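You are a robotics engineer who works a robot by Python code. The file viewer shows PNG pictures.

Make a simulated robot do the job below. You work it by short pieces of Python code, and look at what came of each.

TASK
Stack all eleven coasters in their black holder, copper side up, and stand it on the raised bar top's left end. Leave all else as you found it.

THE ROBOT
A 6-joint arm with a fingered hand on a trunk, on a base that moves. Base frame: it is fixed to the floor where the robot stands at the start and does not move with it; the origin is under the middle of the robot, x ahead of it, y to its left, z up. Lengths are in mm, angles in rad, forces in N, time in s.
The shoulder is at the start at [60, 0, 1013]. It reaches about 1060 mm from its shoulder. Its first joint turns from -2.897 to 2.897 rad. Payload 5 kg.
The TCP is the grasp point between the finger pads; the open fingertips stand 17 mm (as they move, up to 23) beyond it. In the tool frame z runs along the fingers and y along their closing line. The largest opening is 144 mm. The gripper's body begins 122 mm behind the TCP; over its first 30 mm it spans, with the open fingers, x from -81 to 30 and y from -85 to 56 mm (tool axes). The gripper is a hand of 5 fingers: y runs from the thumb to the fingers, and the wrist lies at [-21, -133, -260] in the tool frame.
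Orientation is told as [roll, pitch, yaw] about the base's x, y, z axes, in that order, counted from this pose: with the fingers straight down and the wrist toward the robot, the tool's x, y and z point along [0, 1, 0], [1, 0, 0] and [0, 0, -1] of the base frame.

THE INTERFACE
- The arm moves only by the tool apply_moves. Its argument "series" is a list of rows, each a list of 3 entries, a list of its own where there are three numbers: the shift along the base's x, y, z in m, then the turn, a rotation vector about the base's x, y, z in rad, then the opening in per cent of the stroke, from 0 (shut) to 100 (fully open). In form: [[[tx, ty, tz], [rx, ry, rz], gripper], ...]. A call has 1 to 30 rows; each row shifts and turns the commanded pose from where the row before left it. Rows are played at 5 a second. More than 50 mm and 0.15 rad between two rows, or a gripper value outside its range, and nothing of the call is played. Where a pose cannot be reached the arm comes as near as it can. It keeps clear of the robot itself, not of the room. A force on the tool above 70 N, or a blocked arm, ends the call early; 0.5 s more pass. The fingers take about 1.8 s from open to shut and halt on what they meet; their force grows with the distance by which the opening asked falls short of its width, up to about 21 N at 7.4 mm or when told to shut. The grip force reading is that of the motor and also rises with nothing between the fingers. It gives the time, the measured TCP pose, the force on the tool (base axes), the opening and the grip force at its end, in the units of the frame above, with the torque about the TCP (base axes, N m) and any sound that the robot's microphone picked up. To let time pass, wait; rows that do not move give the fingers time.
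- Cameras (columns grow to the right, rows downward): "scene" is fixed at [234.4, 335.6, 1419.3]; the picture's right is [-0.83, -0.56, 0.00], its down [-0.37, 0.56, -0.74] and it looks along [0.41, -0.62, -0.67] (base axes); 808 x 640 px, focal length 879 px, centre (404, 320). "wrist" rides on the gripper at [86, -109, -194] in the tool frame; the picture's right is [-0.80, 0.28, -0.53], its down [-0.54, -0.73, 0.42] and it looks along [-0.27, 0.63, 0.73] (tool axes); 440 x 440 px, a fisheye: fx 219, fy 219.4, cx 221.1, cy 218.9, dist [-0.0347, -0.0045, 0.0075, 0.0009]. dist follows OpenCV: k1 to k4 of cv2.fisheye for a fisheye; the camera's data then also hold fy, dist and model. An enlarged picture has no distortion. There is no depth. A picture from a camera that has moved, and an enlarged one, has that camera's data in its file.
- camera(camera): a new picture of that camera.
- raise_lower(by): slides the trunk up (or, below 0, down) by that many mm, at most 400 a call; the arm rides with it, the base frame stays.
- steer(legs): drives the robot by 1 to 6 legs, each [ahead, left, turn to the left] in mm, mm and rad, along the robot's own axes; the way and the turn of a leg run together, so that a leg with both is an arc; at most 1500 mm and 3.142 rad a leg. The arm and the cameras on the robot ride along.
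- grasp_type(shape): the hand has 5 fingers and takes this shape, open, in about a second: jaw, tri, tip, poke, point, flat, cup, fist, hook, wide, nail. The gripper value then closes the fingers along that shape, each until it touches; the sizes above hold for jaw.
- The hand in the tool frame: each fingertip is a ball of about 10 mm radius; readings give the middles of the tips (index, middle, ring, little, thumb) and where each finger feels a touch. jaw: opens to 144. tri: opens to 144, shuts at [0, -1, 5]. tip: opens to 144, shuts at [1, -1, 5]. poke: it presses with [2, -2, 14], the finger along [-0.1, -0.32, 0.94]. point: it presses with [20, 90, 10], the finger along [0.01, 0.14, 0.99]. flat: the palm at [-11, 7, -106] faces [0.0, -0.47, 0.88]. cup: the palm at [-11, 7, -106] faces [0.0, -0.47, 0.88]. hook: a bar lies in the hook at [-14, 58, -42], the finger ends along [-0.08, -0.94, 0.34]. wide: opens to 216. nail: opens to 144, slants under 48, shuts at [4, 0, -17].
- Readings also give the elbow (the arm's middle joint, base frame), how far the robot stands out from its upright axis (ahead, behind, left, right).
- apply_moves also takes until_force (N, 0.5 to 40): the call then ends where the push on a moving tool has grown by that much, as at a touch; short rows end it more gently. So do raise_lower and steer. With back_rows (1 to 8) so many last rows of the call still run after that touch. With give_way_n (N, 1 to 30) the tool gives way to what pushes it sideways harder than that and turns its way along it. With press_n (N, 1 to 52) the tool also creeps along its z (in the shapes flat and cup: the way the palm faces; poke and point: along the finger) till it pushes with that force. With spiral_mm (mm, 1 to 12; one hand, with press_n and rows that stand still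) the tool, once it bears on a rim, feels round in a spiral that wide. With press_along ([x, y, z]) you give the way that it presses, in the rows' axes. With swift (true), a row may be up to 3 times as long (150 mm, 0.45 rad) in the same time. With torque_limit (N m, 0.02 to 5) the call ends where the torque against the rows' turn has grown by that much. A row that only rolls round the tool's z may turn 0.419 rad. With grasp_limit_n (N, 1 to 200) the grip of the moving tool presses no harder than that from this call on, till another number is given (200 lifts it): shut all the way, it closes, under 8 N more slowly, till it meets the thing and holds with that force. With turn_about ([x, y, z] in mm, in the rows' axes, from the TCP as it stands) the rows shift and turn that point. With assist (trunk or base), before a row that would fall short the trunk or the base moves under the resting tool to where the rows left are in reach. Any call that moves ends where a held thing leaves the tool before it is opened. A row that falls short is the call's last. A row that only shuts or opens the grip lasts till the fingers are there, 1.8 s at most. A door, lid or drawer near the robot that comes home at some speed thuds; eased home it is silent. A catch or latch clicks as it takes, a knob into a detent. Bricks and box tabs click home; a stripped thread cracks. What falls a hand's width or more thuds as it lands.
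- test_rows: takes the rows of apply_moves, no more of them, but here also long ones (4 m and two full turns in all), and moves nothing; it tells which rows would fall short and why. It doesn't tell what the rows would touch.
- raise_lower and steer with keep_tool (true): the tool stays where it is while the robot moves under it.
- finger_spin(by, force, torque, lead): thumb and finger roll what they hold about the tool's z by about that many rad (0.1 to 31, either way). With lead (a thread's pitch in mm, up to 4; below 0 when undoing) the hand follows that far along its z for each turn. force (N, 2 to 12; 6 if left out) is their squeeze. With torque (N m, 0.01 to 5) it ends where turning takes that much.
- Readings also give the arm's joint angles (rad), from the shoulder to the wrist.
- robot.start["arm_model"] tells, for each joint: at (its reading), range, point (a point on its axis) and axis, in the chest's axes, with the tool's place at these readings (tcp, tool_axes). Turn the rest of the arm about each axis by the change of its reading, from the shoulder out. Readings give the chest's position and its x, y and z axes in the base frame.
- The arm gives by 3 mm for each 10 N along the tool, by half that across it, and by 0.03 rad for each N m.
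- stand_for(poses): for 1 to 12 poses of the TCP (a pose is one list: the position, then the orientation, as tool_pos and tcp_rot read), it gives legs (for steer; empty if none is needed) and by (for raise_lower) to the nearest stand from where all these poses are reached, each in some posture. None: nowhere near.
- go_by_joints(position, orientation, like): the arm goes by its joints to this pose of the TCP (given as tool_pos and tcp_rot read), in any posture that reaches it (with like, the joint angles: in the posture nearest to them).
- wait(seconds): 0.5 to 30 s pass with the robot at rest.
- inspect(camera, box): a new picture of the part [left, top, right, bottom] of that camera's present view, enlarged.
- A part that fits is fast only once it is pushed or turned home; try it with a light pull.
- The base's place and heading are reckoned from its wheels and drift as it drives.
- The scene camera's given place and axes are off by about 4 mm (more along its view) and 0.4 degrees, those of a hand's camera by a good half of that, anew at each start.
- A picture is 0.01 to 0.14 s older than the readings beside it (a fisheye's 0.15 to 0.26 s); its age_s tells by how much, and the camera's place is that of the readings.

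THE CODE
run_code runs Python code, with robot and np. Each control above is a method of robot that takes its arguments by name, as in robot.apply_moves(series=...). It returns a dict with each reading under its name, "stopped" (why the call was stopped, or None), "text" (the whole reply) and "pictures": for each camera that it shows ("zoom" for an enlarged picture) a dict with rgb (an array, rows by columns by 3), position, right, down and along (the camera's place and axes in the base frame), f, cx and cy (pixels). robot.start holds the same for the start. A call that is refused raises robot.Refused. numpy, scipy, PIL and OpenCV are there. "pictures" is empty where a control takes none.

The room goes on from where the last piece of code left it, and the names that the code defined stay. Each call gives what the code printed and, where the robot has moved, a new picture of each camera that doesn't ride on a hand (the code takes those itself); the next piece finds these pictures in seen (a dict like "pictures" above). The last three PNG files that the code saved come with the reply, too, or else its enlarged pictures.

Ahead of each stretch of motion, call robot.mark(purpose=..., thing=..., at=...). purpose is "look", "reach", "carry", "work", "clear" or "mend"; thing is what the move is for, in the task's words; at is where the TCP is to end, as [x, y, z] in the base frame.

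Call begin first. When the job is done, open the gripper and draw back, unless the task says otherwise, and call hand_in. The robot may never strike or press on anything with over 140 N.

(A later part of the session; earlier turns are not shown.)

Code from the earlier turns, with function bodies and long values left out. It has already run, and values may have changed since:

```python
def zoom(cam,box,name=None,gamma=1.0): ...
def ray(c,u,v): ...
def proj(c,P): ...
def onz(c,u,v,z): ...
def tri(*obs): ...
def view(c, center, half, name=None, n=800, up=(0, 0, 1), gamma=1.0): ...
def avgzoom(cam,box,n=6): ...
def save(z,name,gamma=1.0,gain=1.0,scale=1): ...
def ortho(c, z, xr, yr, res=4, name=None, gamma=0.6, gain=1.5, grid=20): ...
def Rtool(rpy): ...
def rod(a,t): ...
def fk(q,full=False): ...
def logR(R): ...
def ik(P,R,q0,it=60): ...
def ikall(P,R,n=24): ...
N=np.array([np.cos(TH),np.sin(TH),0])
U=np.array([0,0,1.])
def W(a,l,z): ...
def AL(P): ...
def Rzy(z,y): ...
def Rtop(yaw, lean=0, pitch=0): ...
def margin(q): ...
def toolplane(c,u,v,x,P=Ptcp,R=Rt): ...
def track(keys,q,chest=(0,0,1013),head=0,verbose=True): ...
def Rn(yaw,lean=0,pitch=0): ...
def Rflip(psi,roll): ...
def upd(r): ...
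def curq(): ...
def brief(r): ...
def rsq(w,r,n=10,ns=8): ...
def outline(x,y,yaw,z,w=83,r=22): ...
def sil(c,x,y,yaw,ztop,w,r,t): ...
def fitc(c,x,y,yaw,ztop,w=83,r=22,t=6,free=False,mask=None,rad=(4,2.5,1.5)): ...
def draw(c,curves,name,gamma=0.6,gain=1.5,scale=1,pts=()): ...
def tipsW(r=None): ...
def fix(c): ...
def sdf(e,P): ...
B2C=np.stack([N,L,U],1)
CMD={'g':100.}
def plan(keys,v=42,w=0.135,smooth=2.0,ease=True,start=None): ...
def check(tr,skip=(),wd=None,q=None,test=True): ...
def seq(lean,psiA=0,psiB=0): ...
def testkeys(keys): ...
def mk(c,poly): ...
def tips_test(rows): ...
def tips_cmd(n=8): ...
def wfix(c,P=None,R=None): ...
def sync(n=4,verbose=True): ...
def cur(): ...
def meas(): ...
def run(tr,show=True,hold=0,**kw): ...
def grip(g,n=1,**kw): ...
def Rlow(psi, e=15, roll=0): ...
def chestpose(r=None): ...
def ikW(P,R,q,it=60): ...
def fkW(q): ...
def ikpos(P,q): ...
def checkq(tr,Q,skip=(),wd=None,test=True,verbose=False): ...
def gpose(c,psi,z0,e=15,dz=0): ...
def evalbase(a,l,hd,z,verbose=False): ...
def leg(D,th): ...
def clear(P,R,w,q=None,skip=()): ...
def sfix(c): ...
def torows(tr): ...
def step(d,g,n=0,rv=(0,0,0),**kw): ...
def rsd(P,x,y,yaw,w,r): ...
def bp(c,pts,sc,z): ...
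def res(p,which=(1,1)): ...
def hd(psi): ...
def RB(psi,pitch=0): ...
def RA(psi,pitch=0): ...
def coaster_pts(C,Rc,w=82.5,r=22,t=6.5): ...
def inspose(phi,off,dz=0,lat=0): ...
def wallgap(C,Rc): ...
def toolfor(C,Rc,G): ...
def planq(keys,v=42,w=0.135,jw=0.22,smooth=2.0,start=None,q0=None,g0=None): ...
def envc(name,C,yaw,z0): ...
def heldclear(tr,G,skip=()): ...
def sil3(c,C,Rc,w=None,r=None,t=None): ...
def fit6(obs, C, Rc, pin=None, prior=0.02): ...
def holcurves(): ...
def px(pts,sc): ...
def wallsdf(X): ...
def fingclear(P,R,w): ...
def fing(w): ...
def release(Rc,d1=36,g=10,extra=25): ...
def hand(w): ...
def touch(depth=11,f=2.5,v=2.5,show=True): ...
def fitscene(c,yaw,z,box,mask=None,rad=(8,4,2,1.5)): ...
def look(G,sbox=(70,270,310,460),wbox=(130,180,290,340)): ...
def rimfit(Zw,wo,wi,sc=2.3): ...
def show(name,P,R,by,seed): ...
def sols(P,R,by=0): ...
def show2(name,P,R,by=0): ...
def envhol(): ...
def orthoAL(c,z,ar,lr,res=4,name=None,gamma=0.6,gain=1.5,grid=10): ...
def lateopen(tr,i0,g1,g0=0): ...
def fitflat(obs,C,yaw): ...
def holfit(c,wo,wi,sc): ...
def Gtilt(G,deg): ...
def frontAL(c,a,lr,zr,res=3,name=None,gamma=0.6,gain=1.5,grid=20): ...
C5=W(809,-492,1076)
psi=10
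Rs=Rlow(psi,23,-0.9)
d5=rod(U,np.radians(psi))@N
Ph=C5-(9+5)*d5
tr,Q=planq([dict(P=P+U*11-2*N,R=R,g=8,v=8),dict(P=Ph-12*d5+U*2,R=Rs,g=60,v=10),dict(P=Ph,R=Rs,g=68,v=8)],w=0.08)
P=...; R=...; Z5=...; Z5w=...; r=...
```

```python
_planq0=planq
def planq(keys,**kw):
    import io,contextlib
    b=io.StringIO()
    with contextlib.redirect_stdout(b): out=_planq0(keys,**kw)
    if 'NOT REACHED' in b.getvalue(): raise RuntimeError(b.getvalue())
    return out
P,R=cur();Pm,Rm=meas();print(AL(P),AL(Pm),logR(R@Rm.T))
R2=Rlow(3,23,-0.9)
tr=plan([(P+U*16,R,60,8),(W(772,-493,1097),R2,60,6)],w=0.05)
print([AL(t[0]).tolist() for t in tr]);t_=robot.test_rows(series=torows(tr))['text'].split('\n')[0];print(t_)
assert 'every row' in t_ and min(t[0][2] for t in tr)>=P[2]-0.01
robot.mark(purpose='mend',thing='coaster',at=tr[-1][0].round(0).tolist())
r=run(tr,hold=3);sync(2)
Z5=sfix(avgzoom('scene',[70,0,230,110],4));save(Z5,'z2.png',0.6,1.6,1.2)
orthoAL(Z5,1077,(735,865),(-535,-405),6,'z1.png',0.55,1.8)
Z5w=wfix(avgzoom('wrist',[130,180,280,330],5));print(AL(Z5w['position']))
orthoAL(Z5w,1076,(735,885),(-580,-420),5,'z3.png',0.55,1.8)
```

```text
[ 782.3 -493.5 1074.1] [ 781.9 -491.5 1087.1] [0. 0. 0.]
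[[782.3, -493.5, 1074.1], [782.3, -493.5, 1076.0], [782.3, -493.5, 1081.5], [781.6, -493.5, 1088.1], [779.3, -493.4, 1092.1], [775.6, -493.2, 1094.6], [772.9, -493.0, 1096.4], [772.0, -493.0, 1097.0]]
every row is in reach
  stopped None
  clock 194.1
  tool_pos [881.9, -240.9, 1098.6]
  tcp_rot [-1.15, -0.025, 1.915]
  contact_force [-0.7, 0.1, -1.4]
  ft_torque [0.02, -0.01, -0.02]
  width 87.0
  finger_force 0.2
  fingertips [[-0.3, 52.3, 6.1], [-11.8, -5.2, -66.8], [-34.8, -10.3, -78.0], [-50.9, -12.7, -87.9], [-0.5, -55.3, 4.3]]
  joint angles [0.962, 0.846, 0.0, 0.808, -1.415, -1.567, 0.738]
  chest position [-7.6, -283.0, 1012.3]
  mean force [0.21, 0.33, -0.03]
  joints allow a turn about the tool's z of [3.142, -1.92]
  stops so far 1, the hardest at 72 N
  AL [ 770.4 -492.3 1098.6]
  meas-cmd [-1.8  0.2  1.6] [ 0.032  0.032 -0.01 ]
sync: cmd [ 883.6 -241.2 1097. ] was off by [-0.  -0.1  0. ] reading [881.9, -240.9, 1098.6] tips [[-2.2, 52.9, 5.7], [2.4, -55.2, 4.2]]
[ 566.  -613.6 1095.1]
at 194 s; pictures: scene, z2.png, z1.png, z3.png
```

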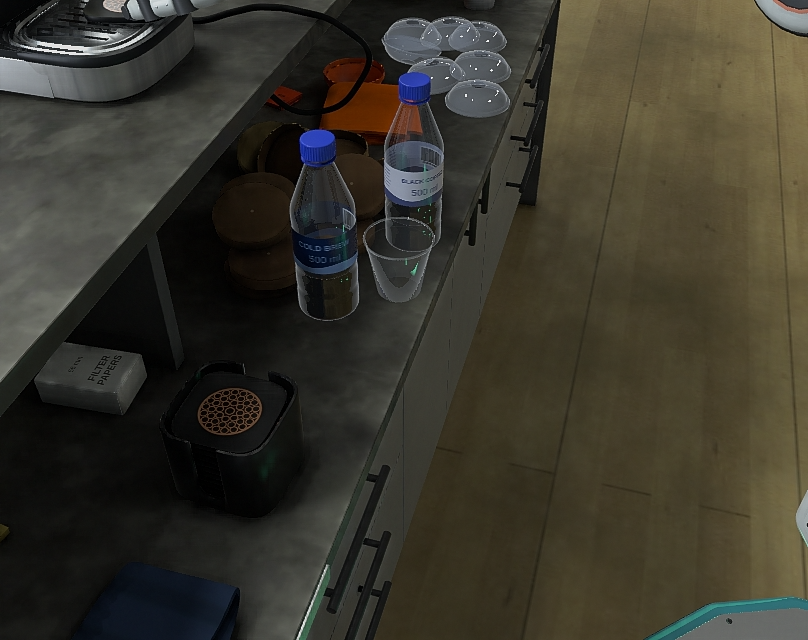

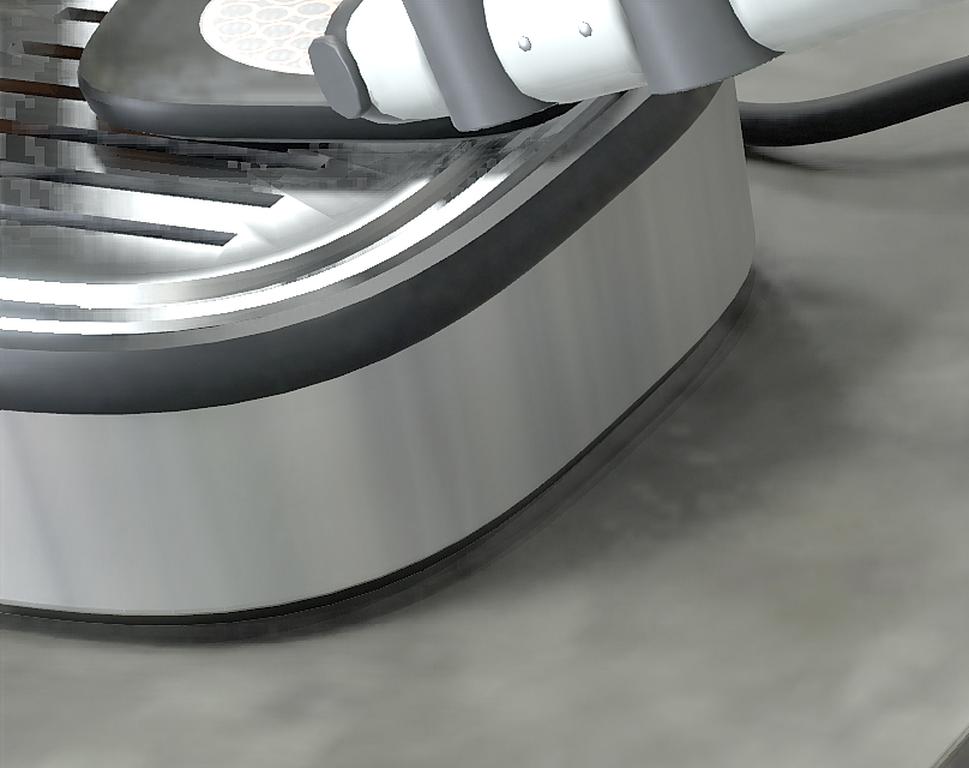

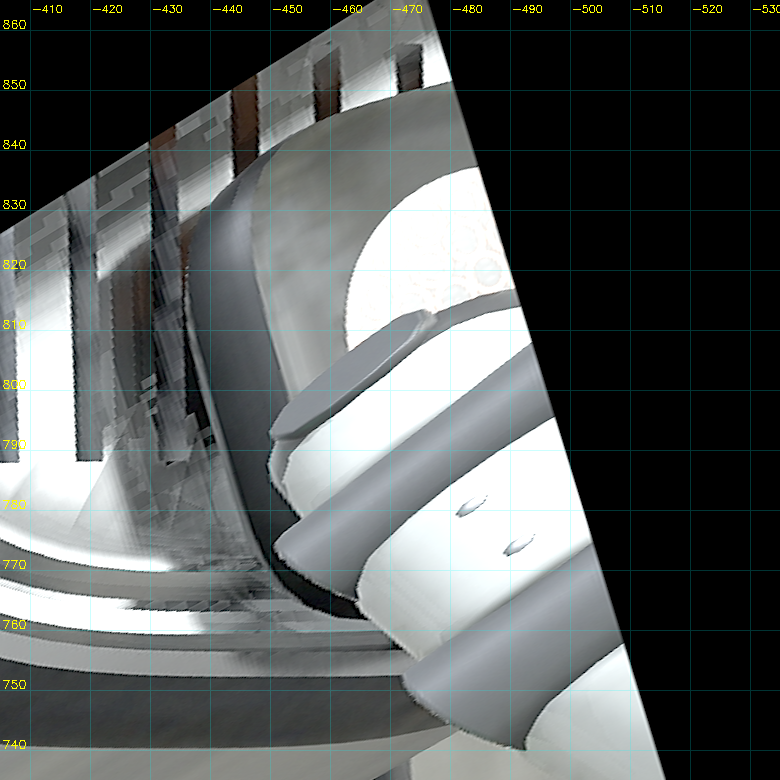

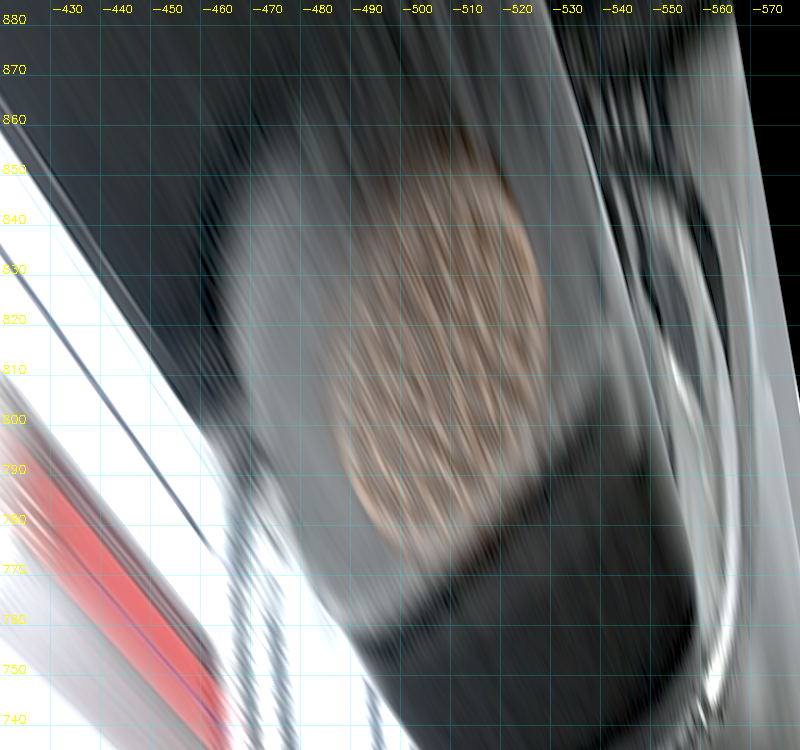

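```python
Pm,Rm=meas();CMD['R']=Rm;sync(3)
Z5w=wfix(avgzoom('wrist',[130,180,280,330],6));print(AL(Z5w['position']))
frontAL(Z5w,805,(-585,-425),(1050,1130),7,'z3.png',0.5,2.2,grid=10)
for by in (0,100,160):
    for e in (20,23):
        o=[]
        for psi in (0,4,8,12,15):
            q,ok=ikW(W(799,-505,1079)-U*by,Rlow(psi,e,-0.9),curq(),150);o.append((psi,ok,round(q[2],2)))
        print(by,e,o)
Za=sfix(avgzoom('scene',[20,0,200,80],8));save(Za,'z1.png',0.6,1.5,1.6)
```

```text
sync: cmd [ 883.7 -241.2 1097. ] was off by [0. 0. 0.] reading [881.9, -240.9, 1098.6] tips [[-0.0, 52.8, 6.2], [-0.1, -55.1, 3.7]]
[ 564.8 -611.4 1094.7]
0 20 [(0, True, np.float64(0.79)), (4, True, np.float64(0.61)), (8, False, np.float64(0.19)), (12, False, np.float64(0.03)), (15, False, np.float64(0.03))]
0 23 [(0, True, np.float64(0.71)), (4, True, np.float64(0.5)), (8, False, np.float64(0.5)), (12, False, np.float64(0.03)), (15, False, np.float64(0.03))]
100 20 [(0, True, np.float64(0.93)), (4, True, np.float64(0.79)), (8, True, np.float64(0.61)), (12, False, np.float64(0.04)), (15, False, np.float64(0.14))]
100 23 [(0, True, np.float64(0.88)), (4, True, np.float64(0.74)), (8, True, np.float64(0.52)), (12, False, np.float64(0.03)), (15, False, np.float64(0.08))]
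160 20 [(0, True, np.float64(0.96)), (4, True, np.float64(0.83)), (8, True, np.float64(0.65)), (12, True, np.float64(0.3)), (15, False, np.float64(0.43))]
160 23 [(0, True, np.float64(0.92)), (4, True, np.float64(0.78)), (8, True, np.float64(0.59)), (12, False, np.float64(0.11)), (15, False, np.float64(0.44))]
at 194 s; pictures: scene, z3.png, z1.png
```

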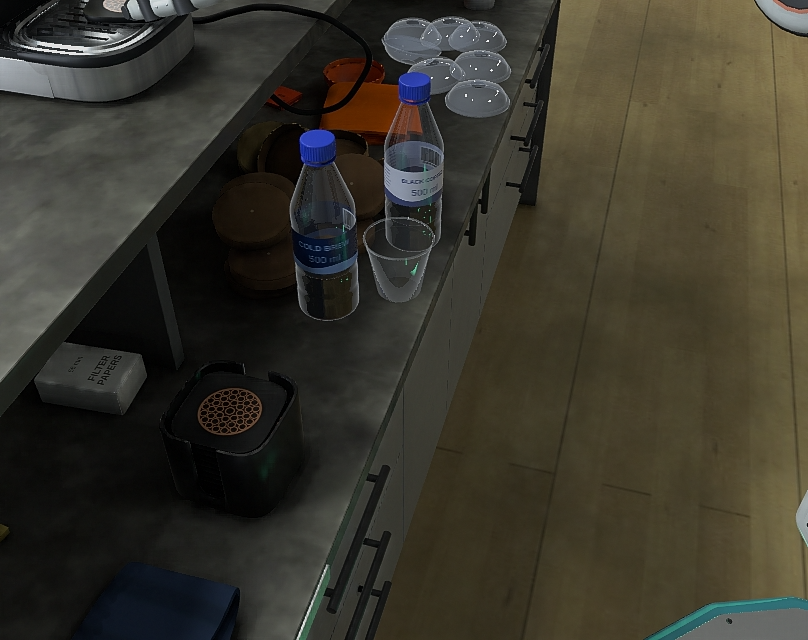

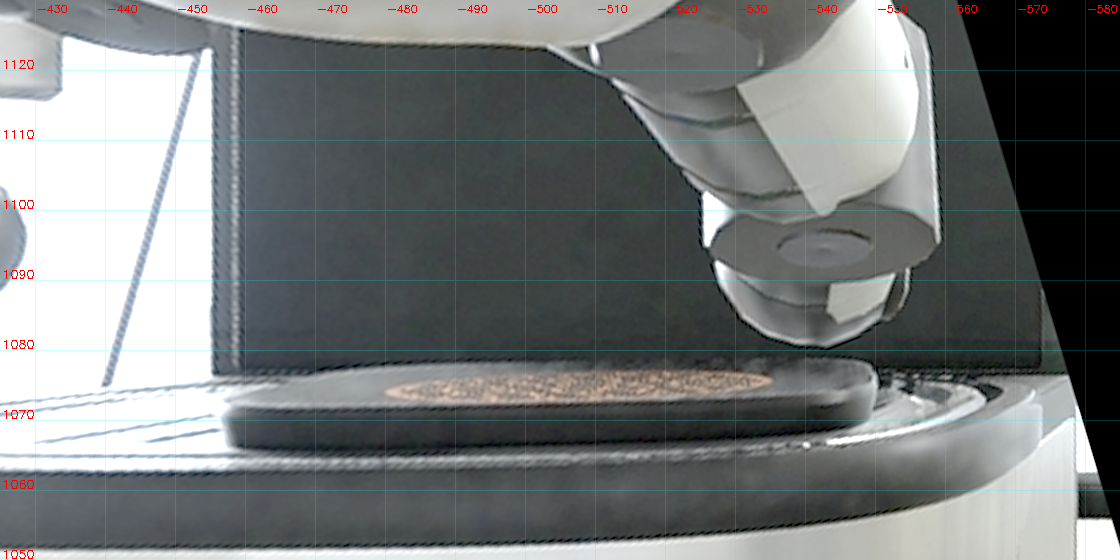

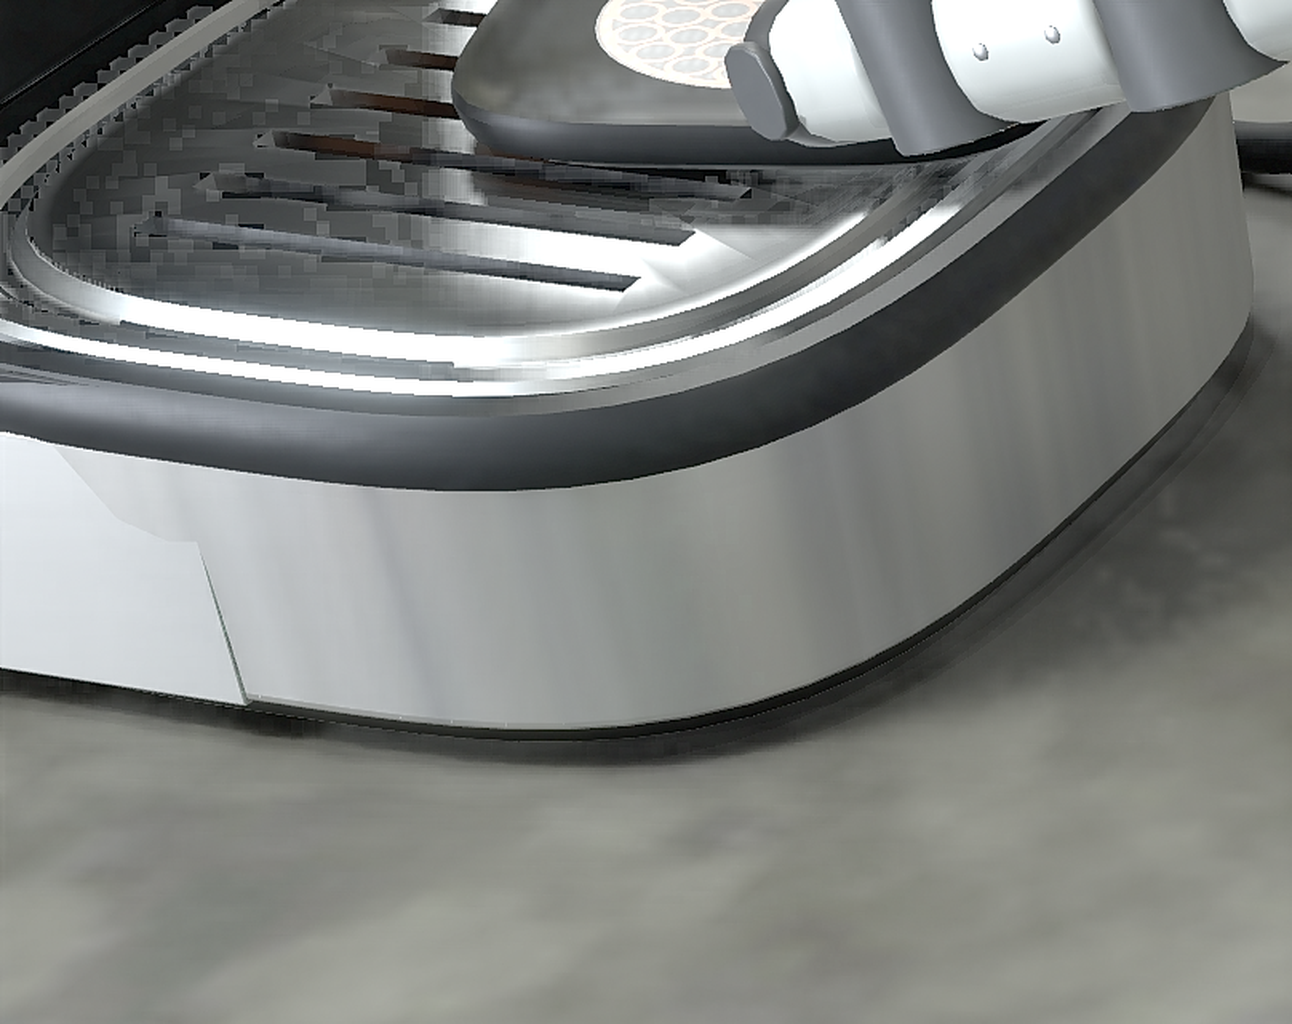

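```python
def go(tr,zmin=None,**kw):
    rows=torows(tr);t_=robot.test_rows(series=rows[:30])['text'].split('\n')[0]
    assert 'every row' in t_,t_
    q=curq()
    for P_,R_,g_ in tr:
        q,ok=ikW(P_,R_,q,60);assert ok,('ik',AL(P_))
    if zmin is not None: assert min(t[0][2] for t in tr)>=zmin
    return run(tr,**kw)
Rs=Rlow(2.5,22,-1.2);Ph=W(800.5,-508,1090)
print(ikW(Ph-U*11,Rs,curq(),100),{k:d for k,d in clear(Ph,Rs,93).items() if d[0]<30})
tr=plan([(W(796,-506,1097),Rs,65,9),(Ph,Rs,65,5)],w=0.05)
robot.mark(purpose='mend',thing='coaster',at=(Ph-U*11).round(0).tolist())
r=go(tr,zmin=1089.9,hold=2,until_force=4)
Z5w=wfix(avgzoom('wrist',[130,180,280,330],4));print(AL(Z5w['position']))
frontAL(Z5w,806,(-585,-425),(1050,1130),7,'z3.png',0.5,2.2,grid=10)
Z5=sfix(avgzoom('scene',[70,0,230,110],4));save(Z5,'z2.png',0.6,1.6,1.2)
```

```text
(array([ 0.955,  1.001,  0.593, -1.432, -1.562,  0.742]), True) {'tray': (5.1, 'itip'), 'c5': (0.6, 'itip')}
  stopped None
  clock 196.4
  tool_pos [915.1, -246.4, 1090.9]
  tcp_rot [-1.183, 0.02, 1.914]
  contact_force [0.7, -0.1, 0.1]
  ft_torque [0.01, -0.01, 0.03]
  width 93.7
  finger_force 0.0
  fingertips [[0.3, 56.6, 5.3], [-11.8, -5.2, -66.8], [-34.8, -10.3, -78.0], [-50.9, -12.7, -87.9], [-0.2, -58.0, 3.6]]
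  joint angles [0.953, 0.997, 0.0, 0.571, -1.438, -1.569, 0.775]
  chest position [-7.5, -283.0, 1012.3]
  mean force [-0.55, 0.21, 0.13]
  joints allow a turn about the tool's z of [3.84, -0.175]
  stops so far 1, the hardest at 72 N
  AL [ 800.4 -507.4 1090.9]
  meas-cmd [-0.3  0.6  0.9] [-0.     0.004 -0.002]
[ 593.6 -626.8 1084.9]
at 196 s; pictures: scene, z3.png, z2.png
```

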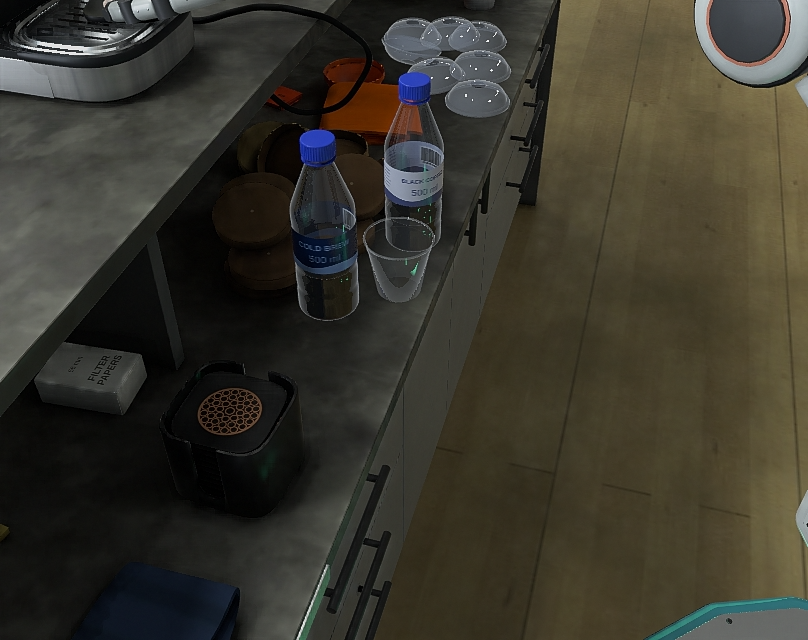

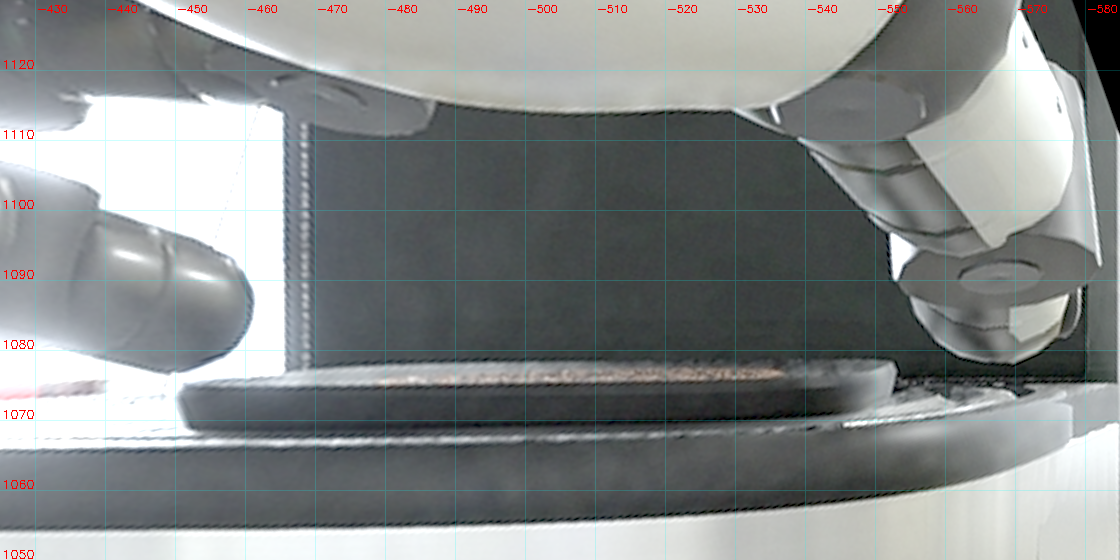

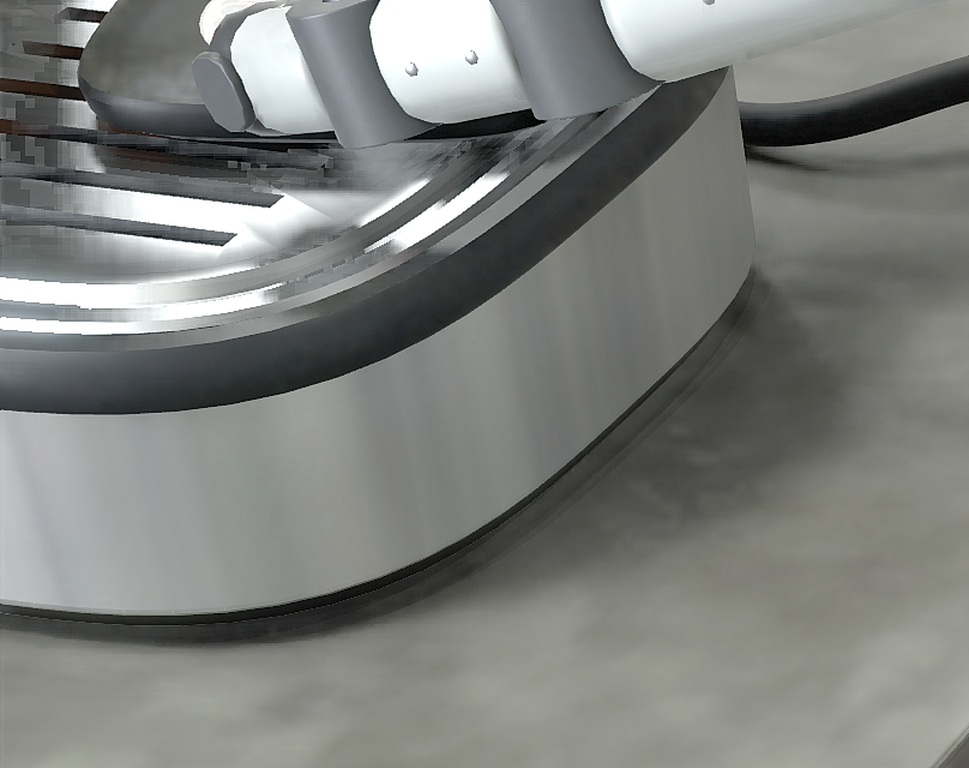

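```python
Rs=Rlow(2.5,22,-1.6);P,R=cur()
r=go(plan([(P-U*3,Rs,65,4)]),show=False,until_force=3)
r=touch(11,2.5)
print(np.array(r['ft_torque'])@B2C)
r=grip(0,8,grasp_limit_n=4,press_n=2.5,press_along=[0,0,-1]);brief(r);sync(2)
print(np.array(r['ft_torque'])@B2C)
Z5w=wfix(avgzoom('wrist',[130,180,280,330],4));print(AL(Z5w['position']))
frontAL(Z5w,806,(-585,-425),(1050,1130),7,'z3.png',0.5,2.2,grid=10)
Z5=sfix(avgzoom('scene',[70,0,230,110],4));save(Z5,'z2.png',0.6,1.6,1.2)
orthoAL(Z5,1077,(735,865),(-535,-405),6,'z1.png',0.55,1.8)
```

```text
sync: cmd [ 915.2 -247.  1079.6] was off by [-0.1 -0.   3.6] reading [915.5, -247.8, 1081.1] tips [[0.1, 57.0, 6.4], [0.3, -58.0, 3.7]]
touch: True cmd [ 915.2 -247.  1079.6] meas [915.5, -247.8, 1081.1] F [0.4, 0.0, 1.6] [[8.3, 57.1, 9.1], None, None, None, None] [-0.3, 56.6, 6.6] [-0.2, -58.0, 3.6]
[ 0.048 -0.015  0.   ]
  stopped None
  clock 201.7
  tool_pos [915.4, -248.0, 1080.7]
  tcp_rot [-1.182, 0.026, 1.913]
  contact_force [-0.5, 0.6, 2.8]
  ft_torque [0.0, 0.01, 0.01]
  width 79.5
  finger_force 3.6
  fingertips [[-1.3, 51.5, 5.5], [-12.3, -4.5, -77.2], [-35.4, -8.4, -87.7], [-52.1, -9.7, -95.7], [0.1, -48.5, 4.6]]
  joint angles [0.951, 0.988, 0.0, 0.609, -1.442, -1.552, 0.737]
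  chest position [-7.7, -283.0, 1012.4]
  mean force [0.01, 0.61, 2.51]
  touch [[2.7, 47.1, 7.7], None, None, None, [3.8, -40.0, 6.1]]
  joints allow a turn about the tool's z of [3.84, -0.349]
  stops so far 1, the hardest at 72 N
  AL [ 800.2 -509.  1080.7]
sync: cmd [ 915.3 -247.2 1079.5] was off by [ 0.  -0.2 -0.1] reading [915.4, -248.0, 1080.7] tips [[-1.0, 52.1, 5.1], [-0.1, -47.9, 3.9]]
[0.003 0.01  0.01 ]
[ 593.5 -627.  1075.2]
at 202 s; pictures: scene, z3.png, z2.png, z1.png
```

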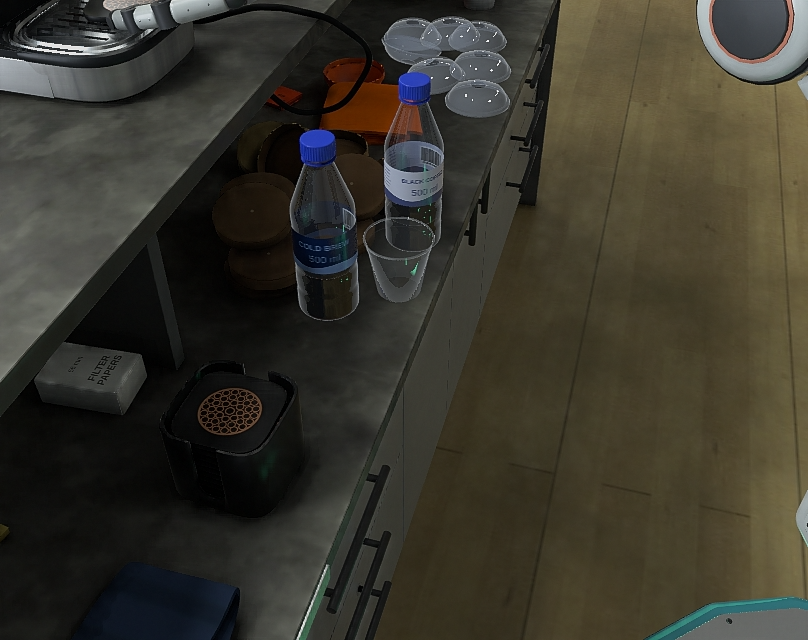

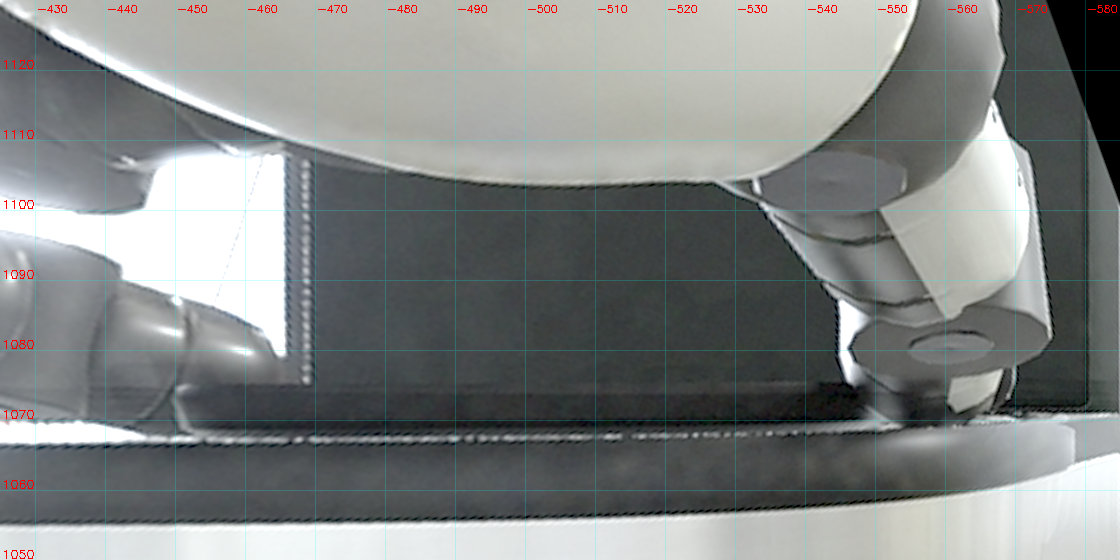

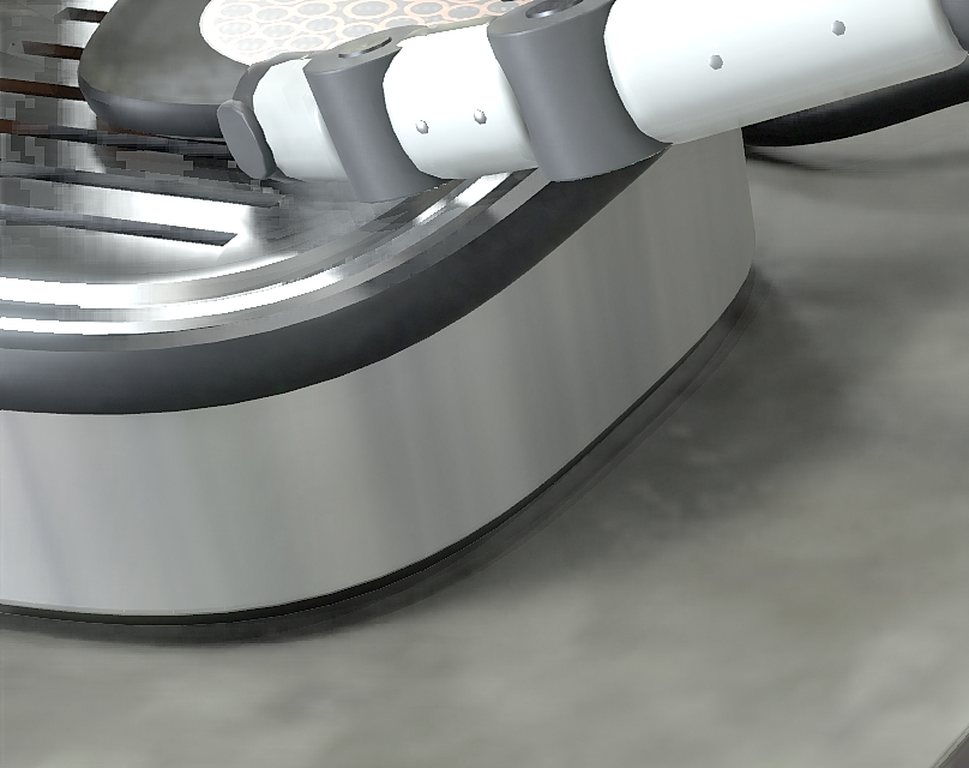

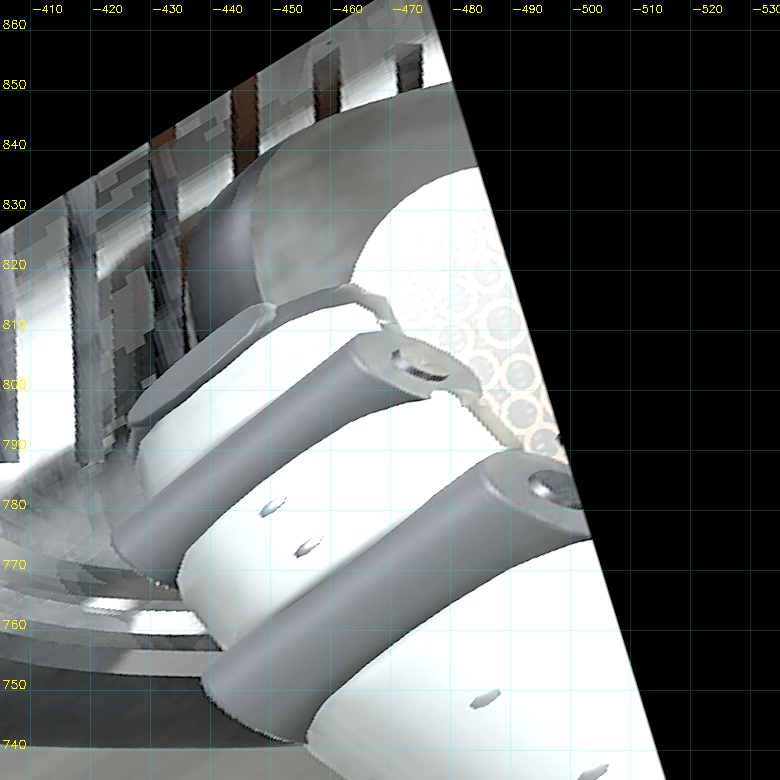

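```python
for l in (-485,-475,-465,-455):
    for e in (20,22):
        o=[]
        for psi in (4,6,8,10,12,14):
            q,ok=ikW(W(796,l,1079),Rlow(psi,e,-1.5),curq(),150);o.append((psi,ok,float(round(q[2],2))))
        print(l,e,o)
print({k:d for k,d in clear(W(796,-465,1079),Rlow(10,22),90).items() if d[0]<40})
```

```text
-485 20 [(4, True, 0.76), (6, True, 0.67), (8, True, 0.56), (10, True, 0.39), (12, False, 0.03), (14, False, 0.03)]
-485 22 [(4, True, 0.71), (6, True, 0.61), (8, True, 0.48), (10, False, 0.29), (12, False, 0.18), (14, False, 0.03)]
-475 20 [(4, True, 0.81), (6, True, 0.73), (8, True, 0.63), (10, True, 0.51), (12, False, 0.21), (14, False, 0.03)]
-475 22 [(4, True, 0.76), (6, True, 0.67), (8, True, 0.57), (10, True, 0.41), (12, False, 0.03), (14, False, 0.44)]
-465 20 [(4, True, 0.85), (6, True, 0.78), (8, True, 0.69), (10, True, 0.59), (12, True, 0.44), (14, False, 0.1)]
-465 22 [(4, True, 0.81), (6, True, 0.73), (8, True, 0.64), (10, True, 0.52), (12, True, 0.28), (14, False, 0.27)]
-455 20 [(4, True, 0.89), (6, True, 0.82), (8, True, 0.74), (10, True, 0.65), (12, True, 0.53), (14, True, 0.33)]
-455 22 [(4, True, 0.85), (6, True, 0.78), (8, True, 0.69), (10, True, 0.59), (12, True, 0.45), (14, False, 0.15)]
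{'tray': (-5.5, 'ttip'), 'c5': (-10.0, 'ttip')}
at 202 s; pictures: none, as the robot has not moved
```

```python
P,R=cur();R2=rod(U,np.radians(-6))@R;P2=W(800,-464.5,P[2])
tr=plan([(P2,R2,0,9)],w=0.05)
robot.mark(purpose='mend',thing='coaster',at=P2.round(0).tolist())
r=go(tr,hold=2,press_n=2.5,press_along=[0,0,-1]);sync(2)
Z5w=wfix(avgzoom('wrist',[130,180,280,330],4));print(AL(Z5w['position']))
frontAL(Z5w,806,(-545,-385),(1050,1130),7,'z3.png',0.5,2.2,grid=10)
Z5=sfix(avgzoom('scene',[50,0,210,110],4));save(Z5,'z2.png',0.6,1.6,1.2)
orthoAL(Z5,1077,(735,865),(-515,-385),6,'z1.png',0.55,1.8)
```

```text
stopped None
  clock 203.9
  tool_pos [901.9, -206.7, 1079.6]
  tcp_rot [-1.186, 0.028, 1.812]
  contact_force [-0.1, -1.2, 2.0]
  ft_torque [0.02, -0.04, 0.0]
  width 78.9
  finger_force 4.4
  fingertips [[-0.2, 51.0, 4.8], [-12.3, -4.5, -77.2], [-35.4, -8.4, -87.7], [-52.1, -9.7, -95.7], [-1.3, -48.8, 4.0]]
  joint angles [0.88, 0.757, 0.0, 1.002, -1.48, -1.285, 0.524]
  chest position [-7.8, -282.9, 1012.3]
  mean force [0.14, -0.63, 2.1]
  touch [[2.8, 45.5, 7.2], None, None, None, [4.5, -41.0, 5.3]]
  joints allow a turn about the tool's z of [4.014, -1.745]
  stops so far 1, the hardest at 72 N
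  AL [ 799.6 -465.6 1079.6]
  meas-cmd [-0.  -1.1  0.1] [-0.     0.001  0.   ]
sync: cmd [ 902.  -205.5 1080.1] was off by [0.1 0.1 0.6] reading [901.9, -206.7, 1079.6] tips [[0.2, 50.9, 5.2], [-1.1, -48.9, 3.8]]
[ 581.9 -561.  1075.8]
at 204 s; pictures: scene, z3.png, z2.png, z1.png
```

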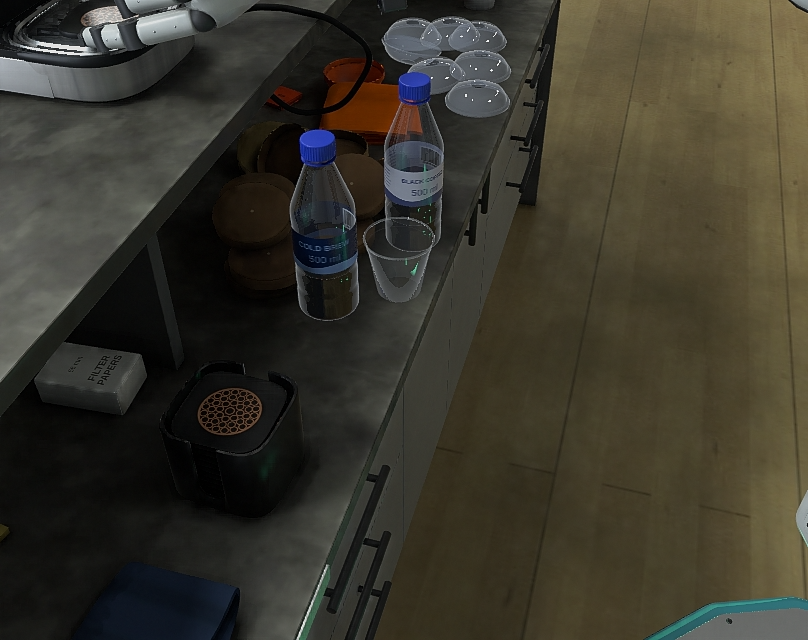

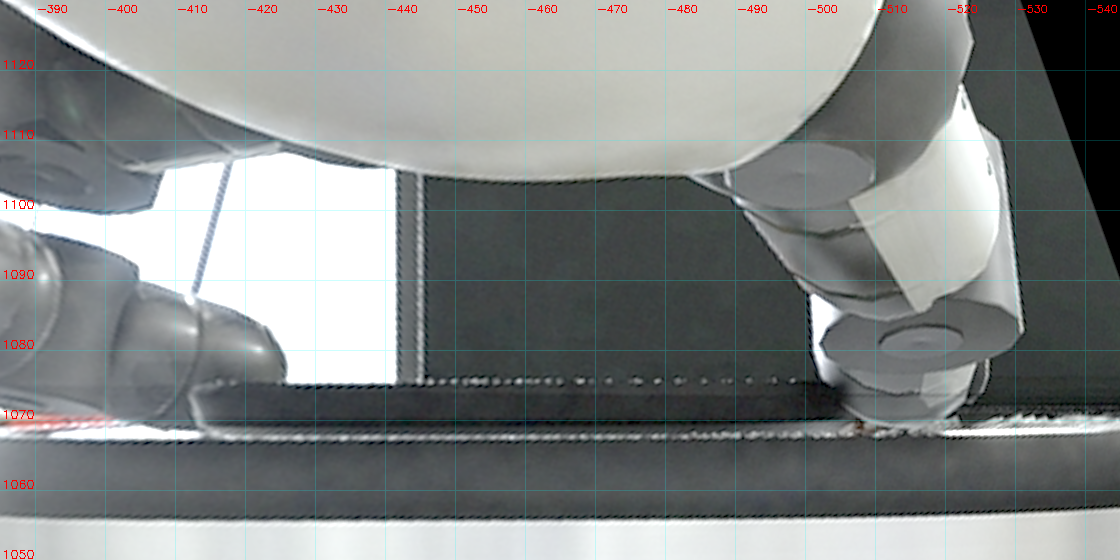

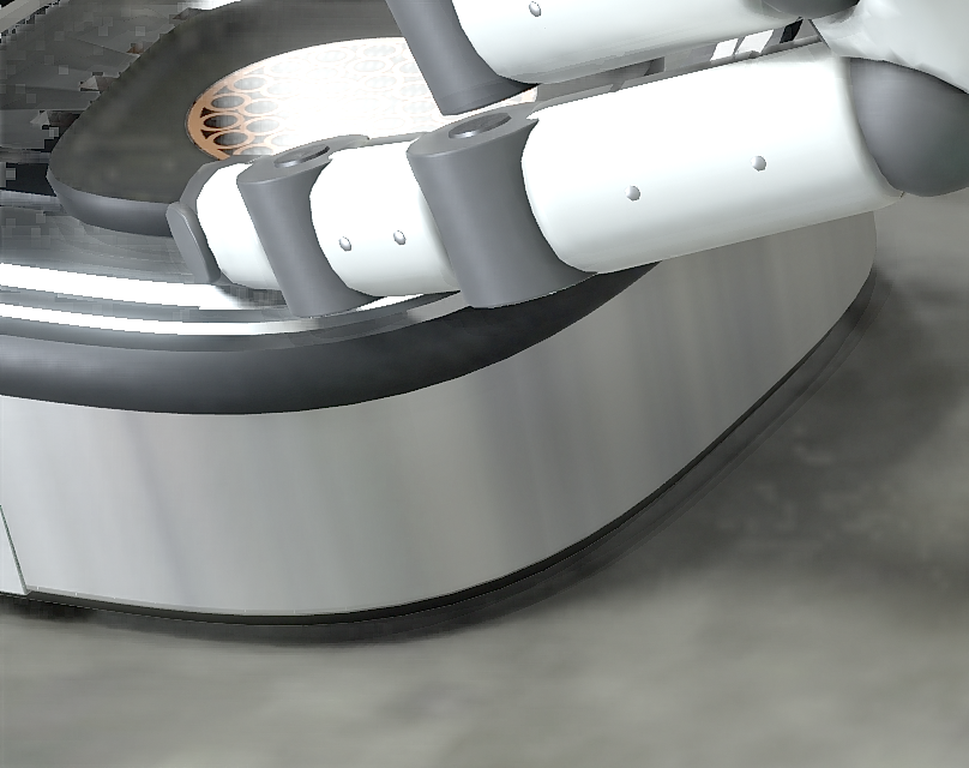

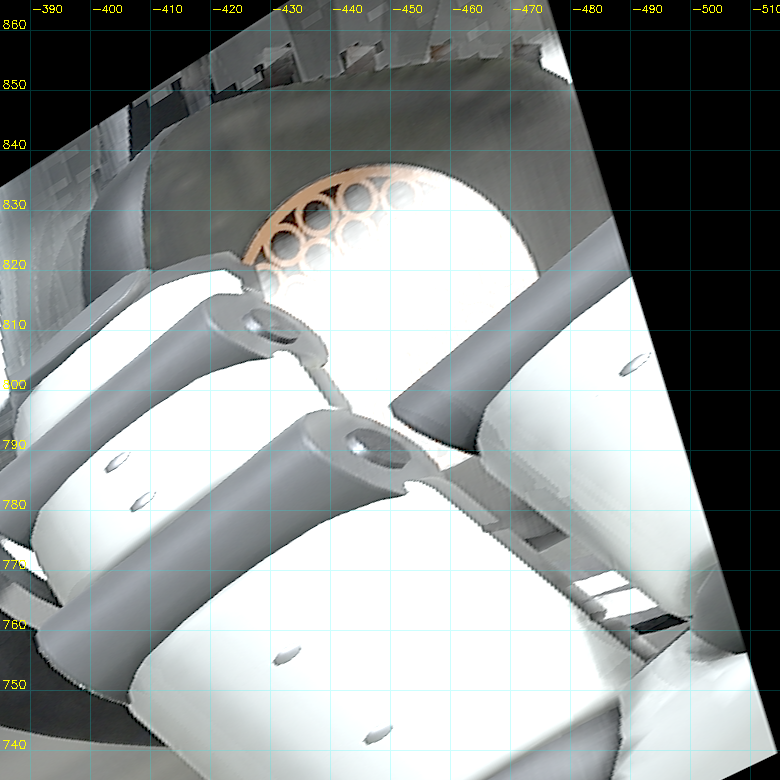

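```python
P,R=cur();Rs=Rlow(7.5,22,-1.4);P2=W(795,-466,P[2])
r=grip(62,1,grasp_limit_n=4)
tr=plan([((P+P2)/2+U*1.8,rod(U,np.radians(5.5))@R,62,3),(P2+U*0.5,Rs,62,3)],w=0.05)
r=go(tr,show=False)
r=grip(51,8,grasp_limit_n=4,press_n=3,press_along=[0,0,-1]);brief(r);sync(2);print(np.array(r['ft_torque'])@B2C)
Z5w=wfix(avgzoom('wrist',[130,180,280,330],4));print(AL(Z5w['position']))
frontAL(Z5w,800,(-545,-385),(1050,1130),7,'z3.png',0.5,2.2,grid=10)
Z5=sfix(avgzoom('scene',[50,0,210,110],4));save(Z5,'z2.png',0.6,1.6,1.2)
orthoAL(Z5,1077,(735,865),(-515,-385),6,'z1.png',0.55,1.8)
```

```text
stopped None
  clock 209.6
  tool_pos [897.9, -207.6, 1079.8]
  tcp_rot [-1.186, 0.028, 2.0]
  contact_force [0.0, 1.2, 3.1]
  ft_torque [0.08, 0.0, 0.0]
  width 78.1
  finger_force 4.9
  fingertips [[-1.1, 50.1, 5.3], [-11.5, -4.2, -78.3], [-37.0, -7.9, -87.7], [-51.4, -9.2, -96.5], [-1.4, -48.3, 4.7]]
  joint angles [0.922, 0.953, 0.0, 0.674, -1.407, -1.611, 0.712]
  chest position [-7.7, -283.0, 1012.4]
  mean force [-0.26, 0.25, 3.03]
  touch [[3.6, 45.7, 8.9], None, None, None, [3.9, -38.7, 7.3]]
  joints allow a turn about the tool's z of [3.142, -1.92]
  stops so far 1, the hardest at 72 N
  AL [ 795.5 -465.2 1079.8]
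sync: cmd [ 897.8 -209.  1078.8] was off by [ 0.2 -0.5 -1.9] reading [897.9, -207.6, 1079.8] tips [[-0.9, 50.1, 6.3], [-1.0, -48.0, 5.0]]
[ 0.076 -0.024  0.   ]
[ 599.3 -602.9 1074.1]
at 210 s; pictures: scene, z3.png, z2.png, z1.png
```

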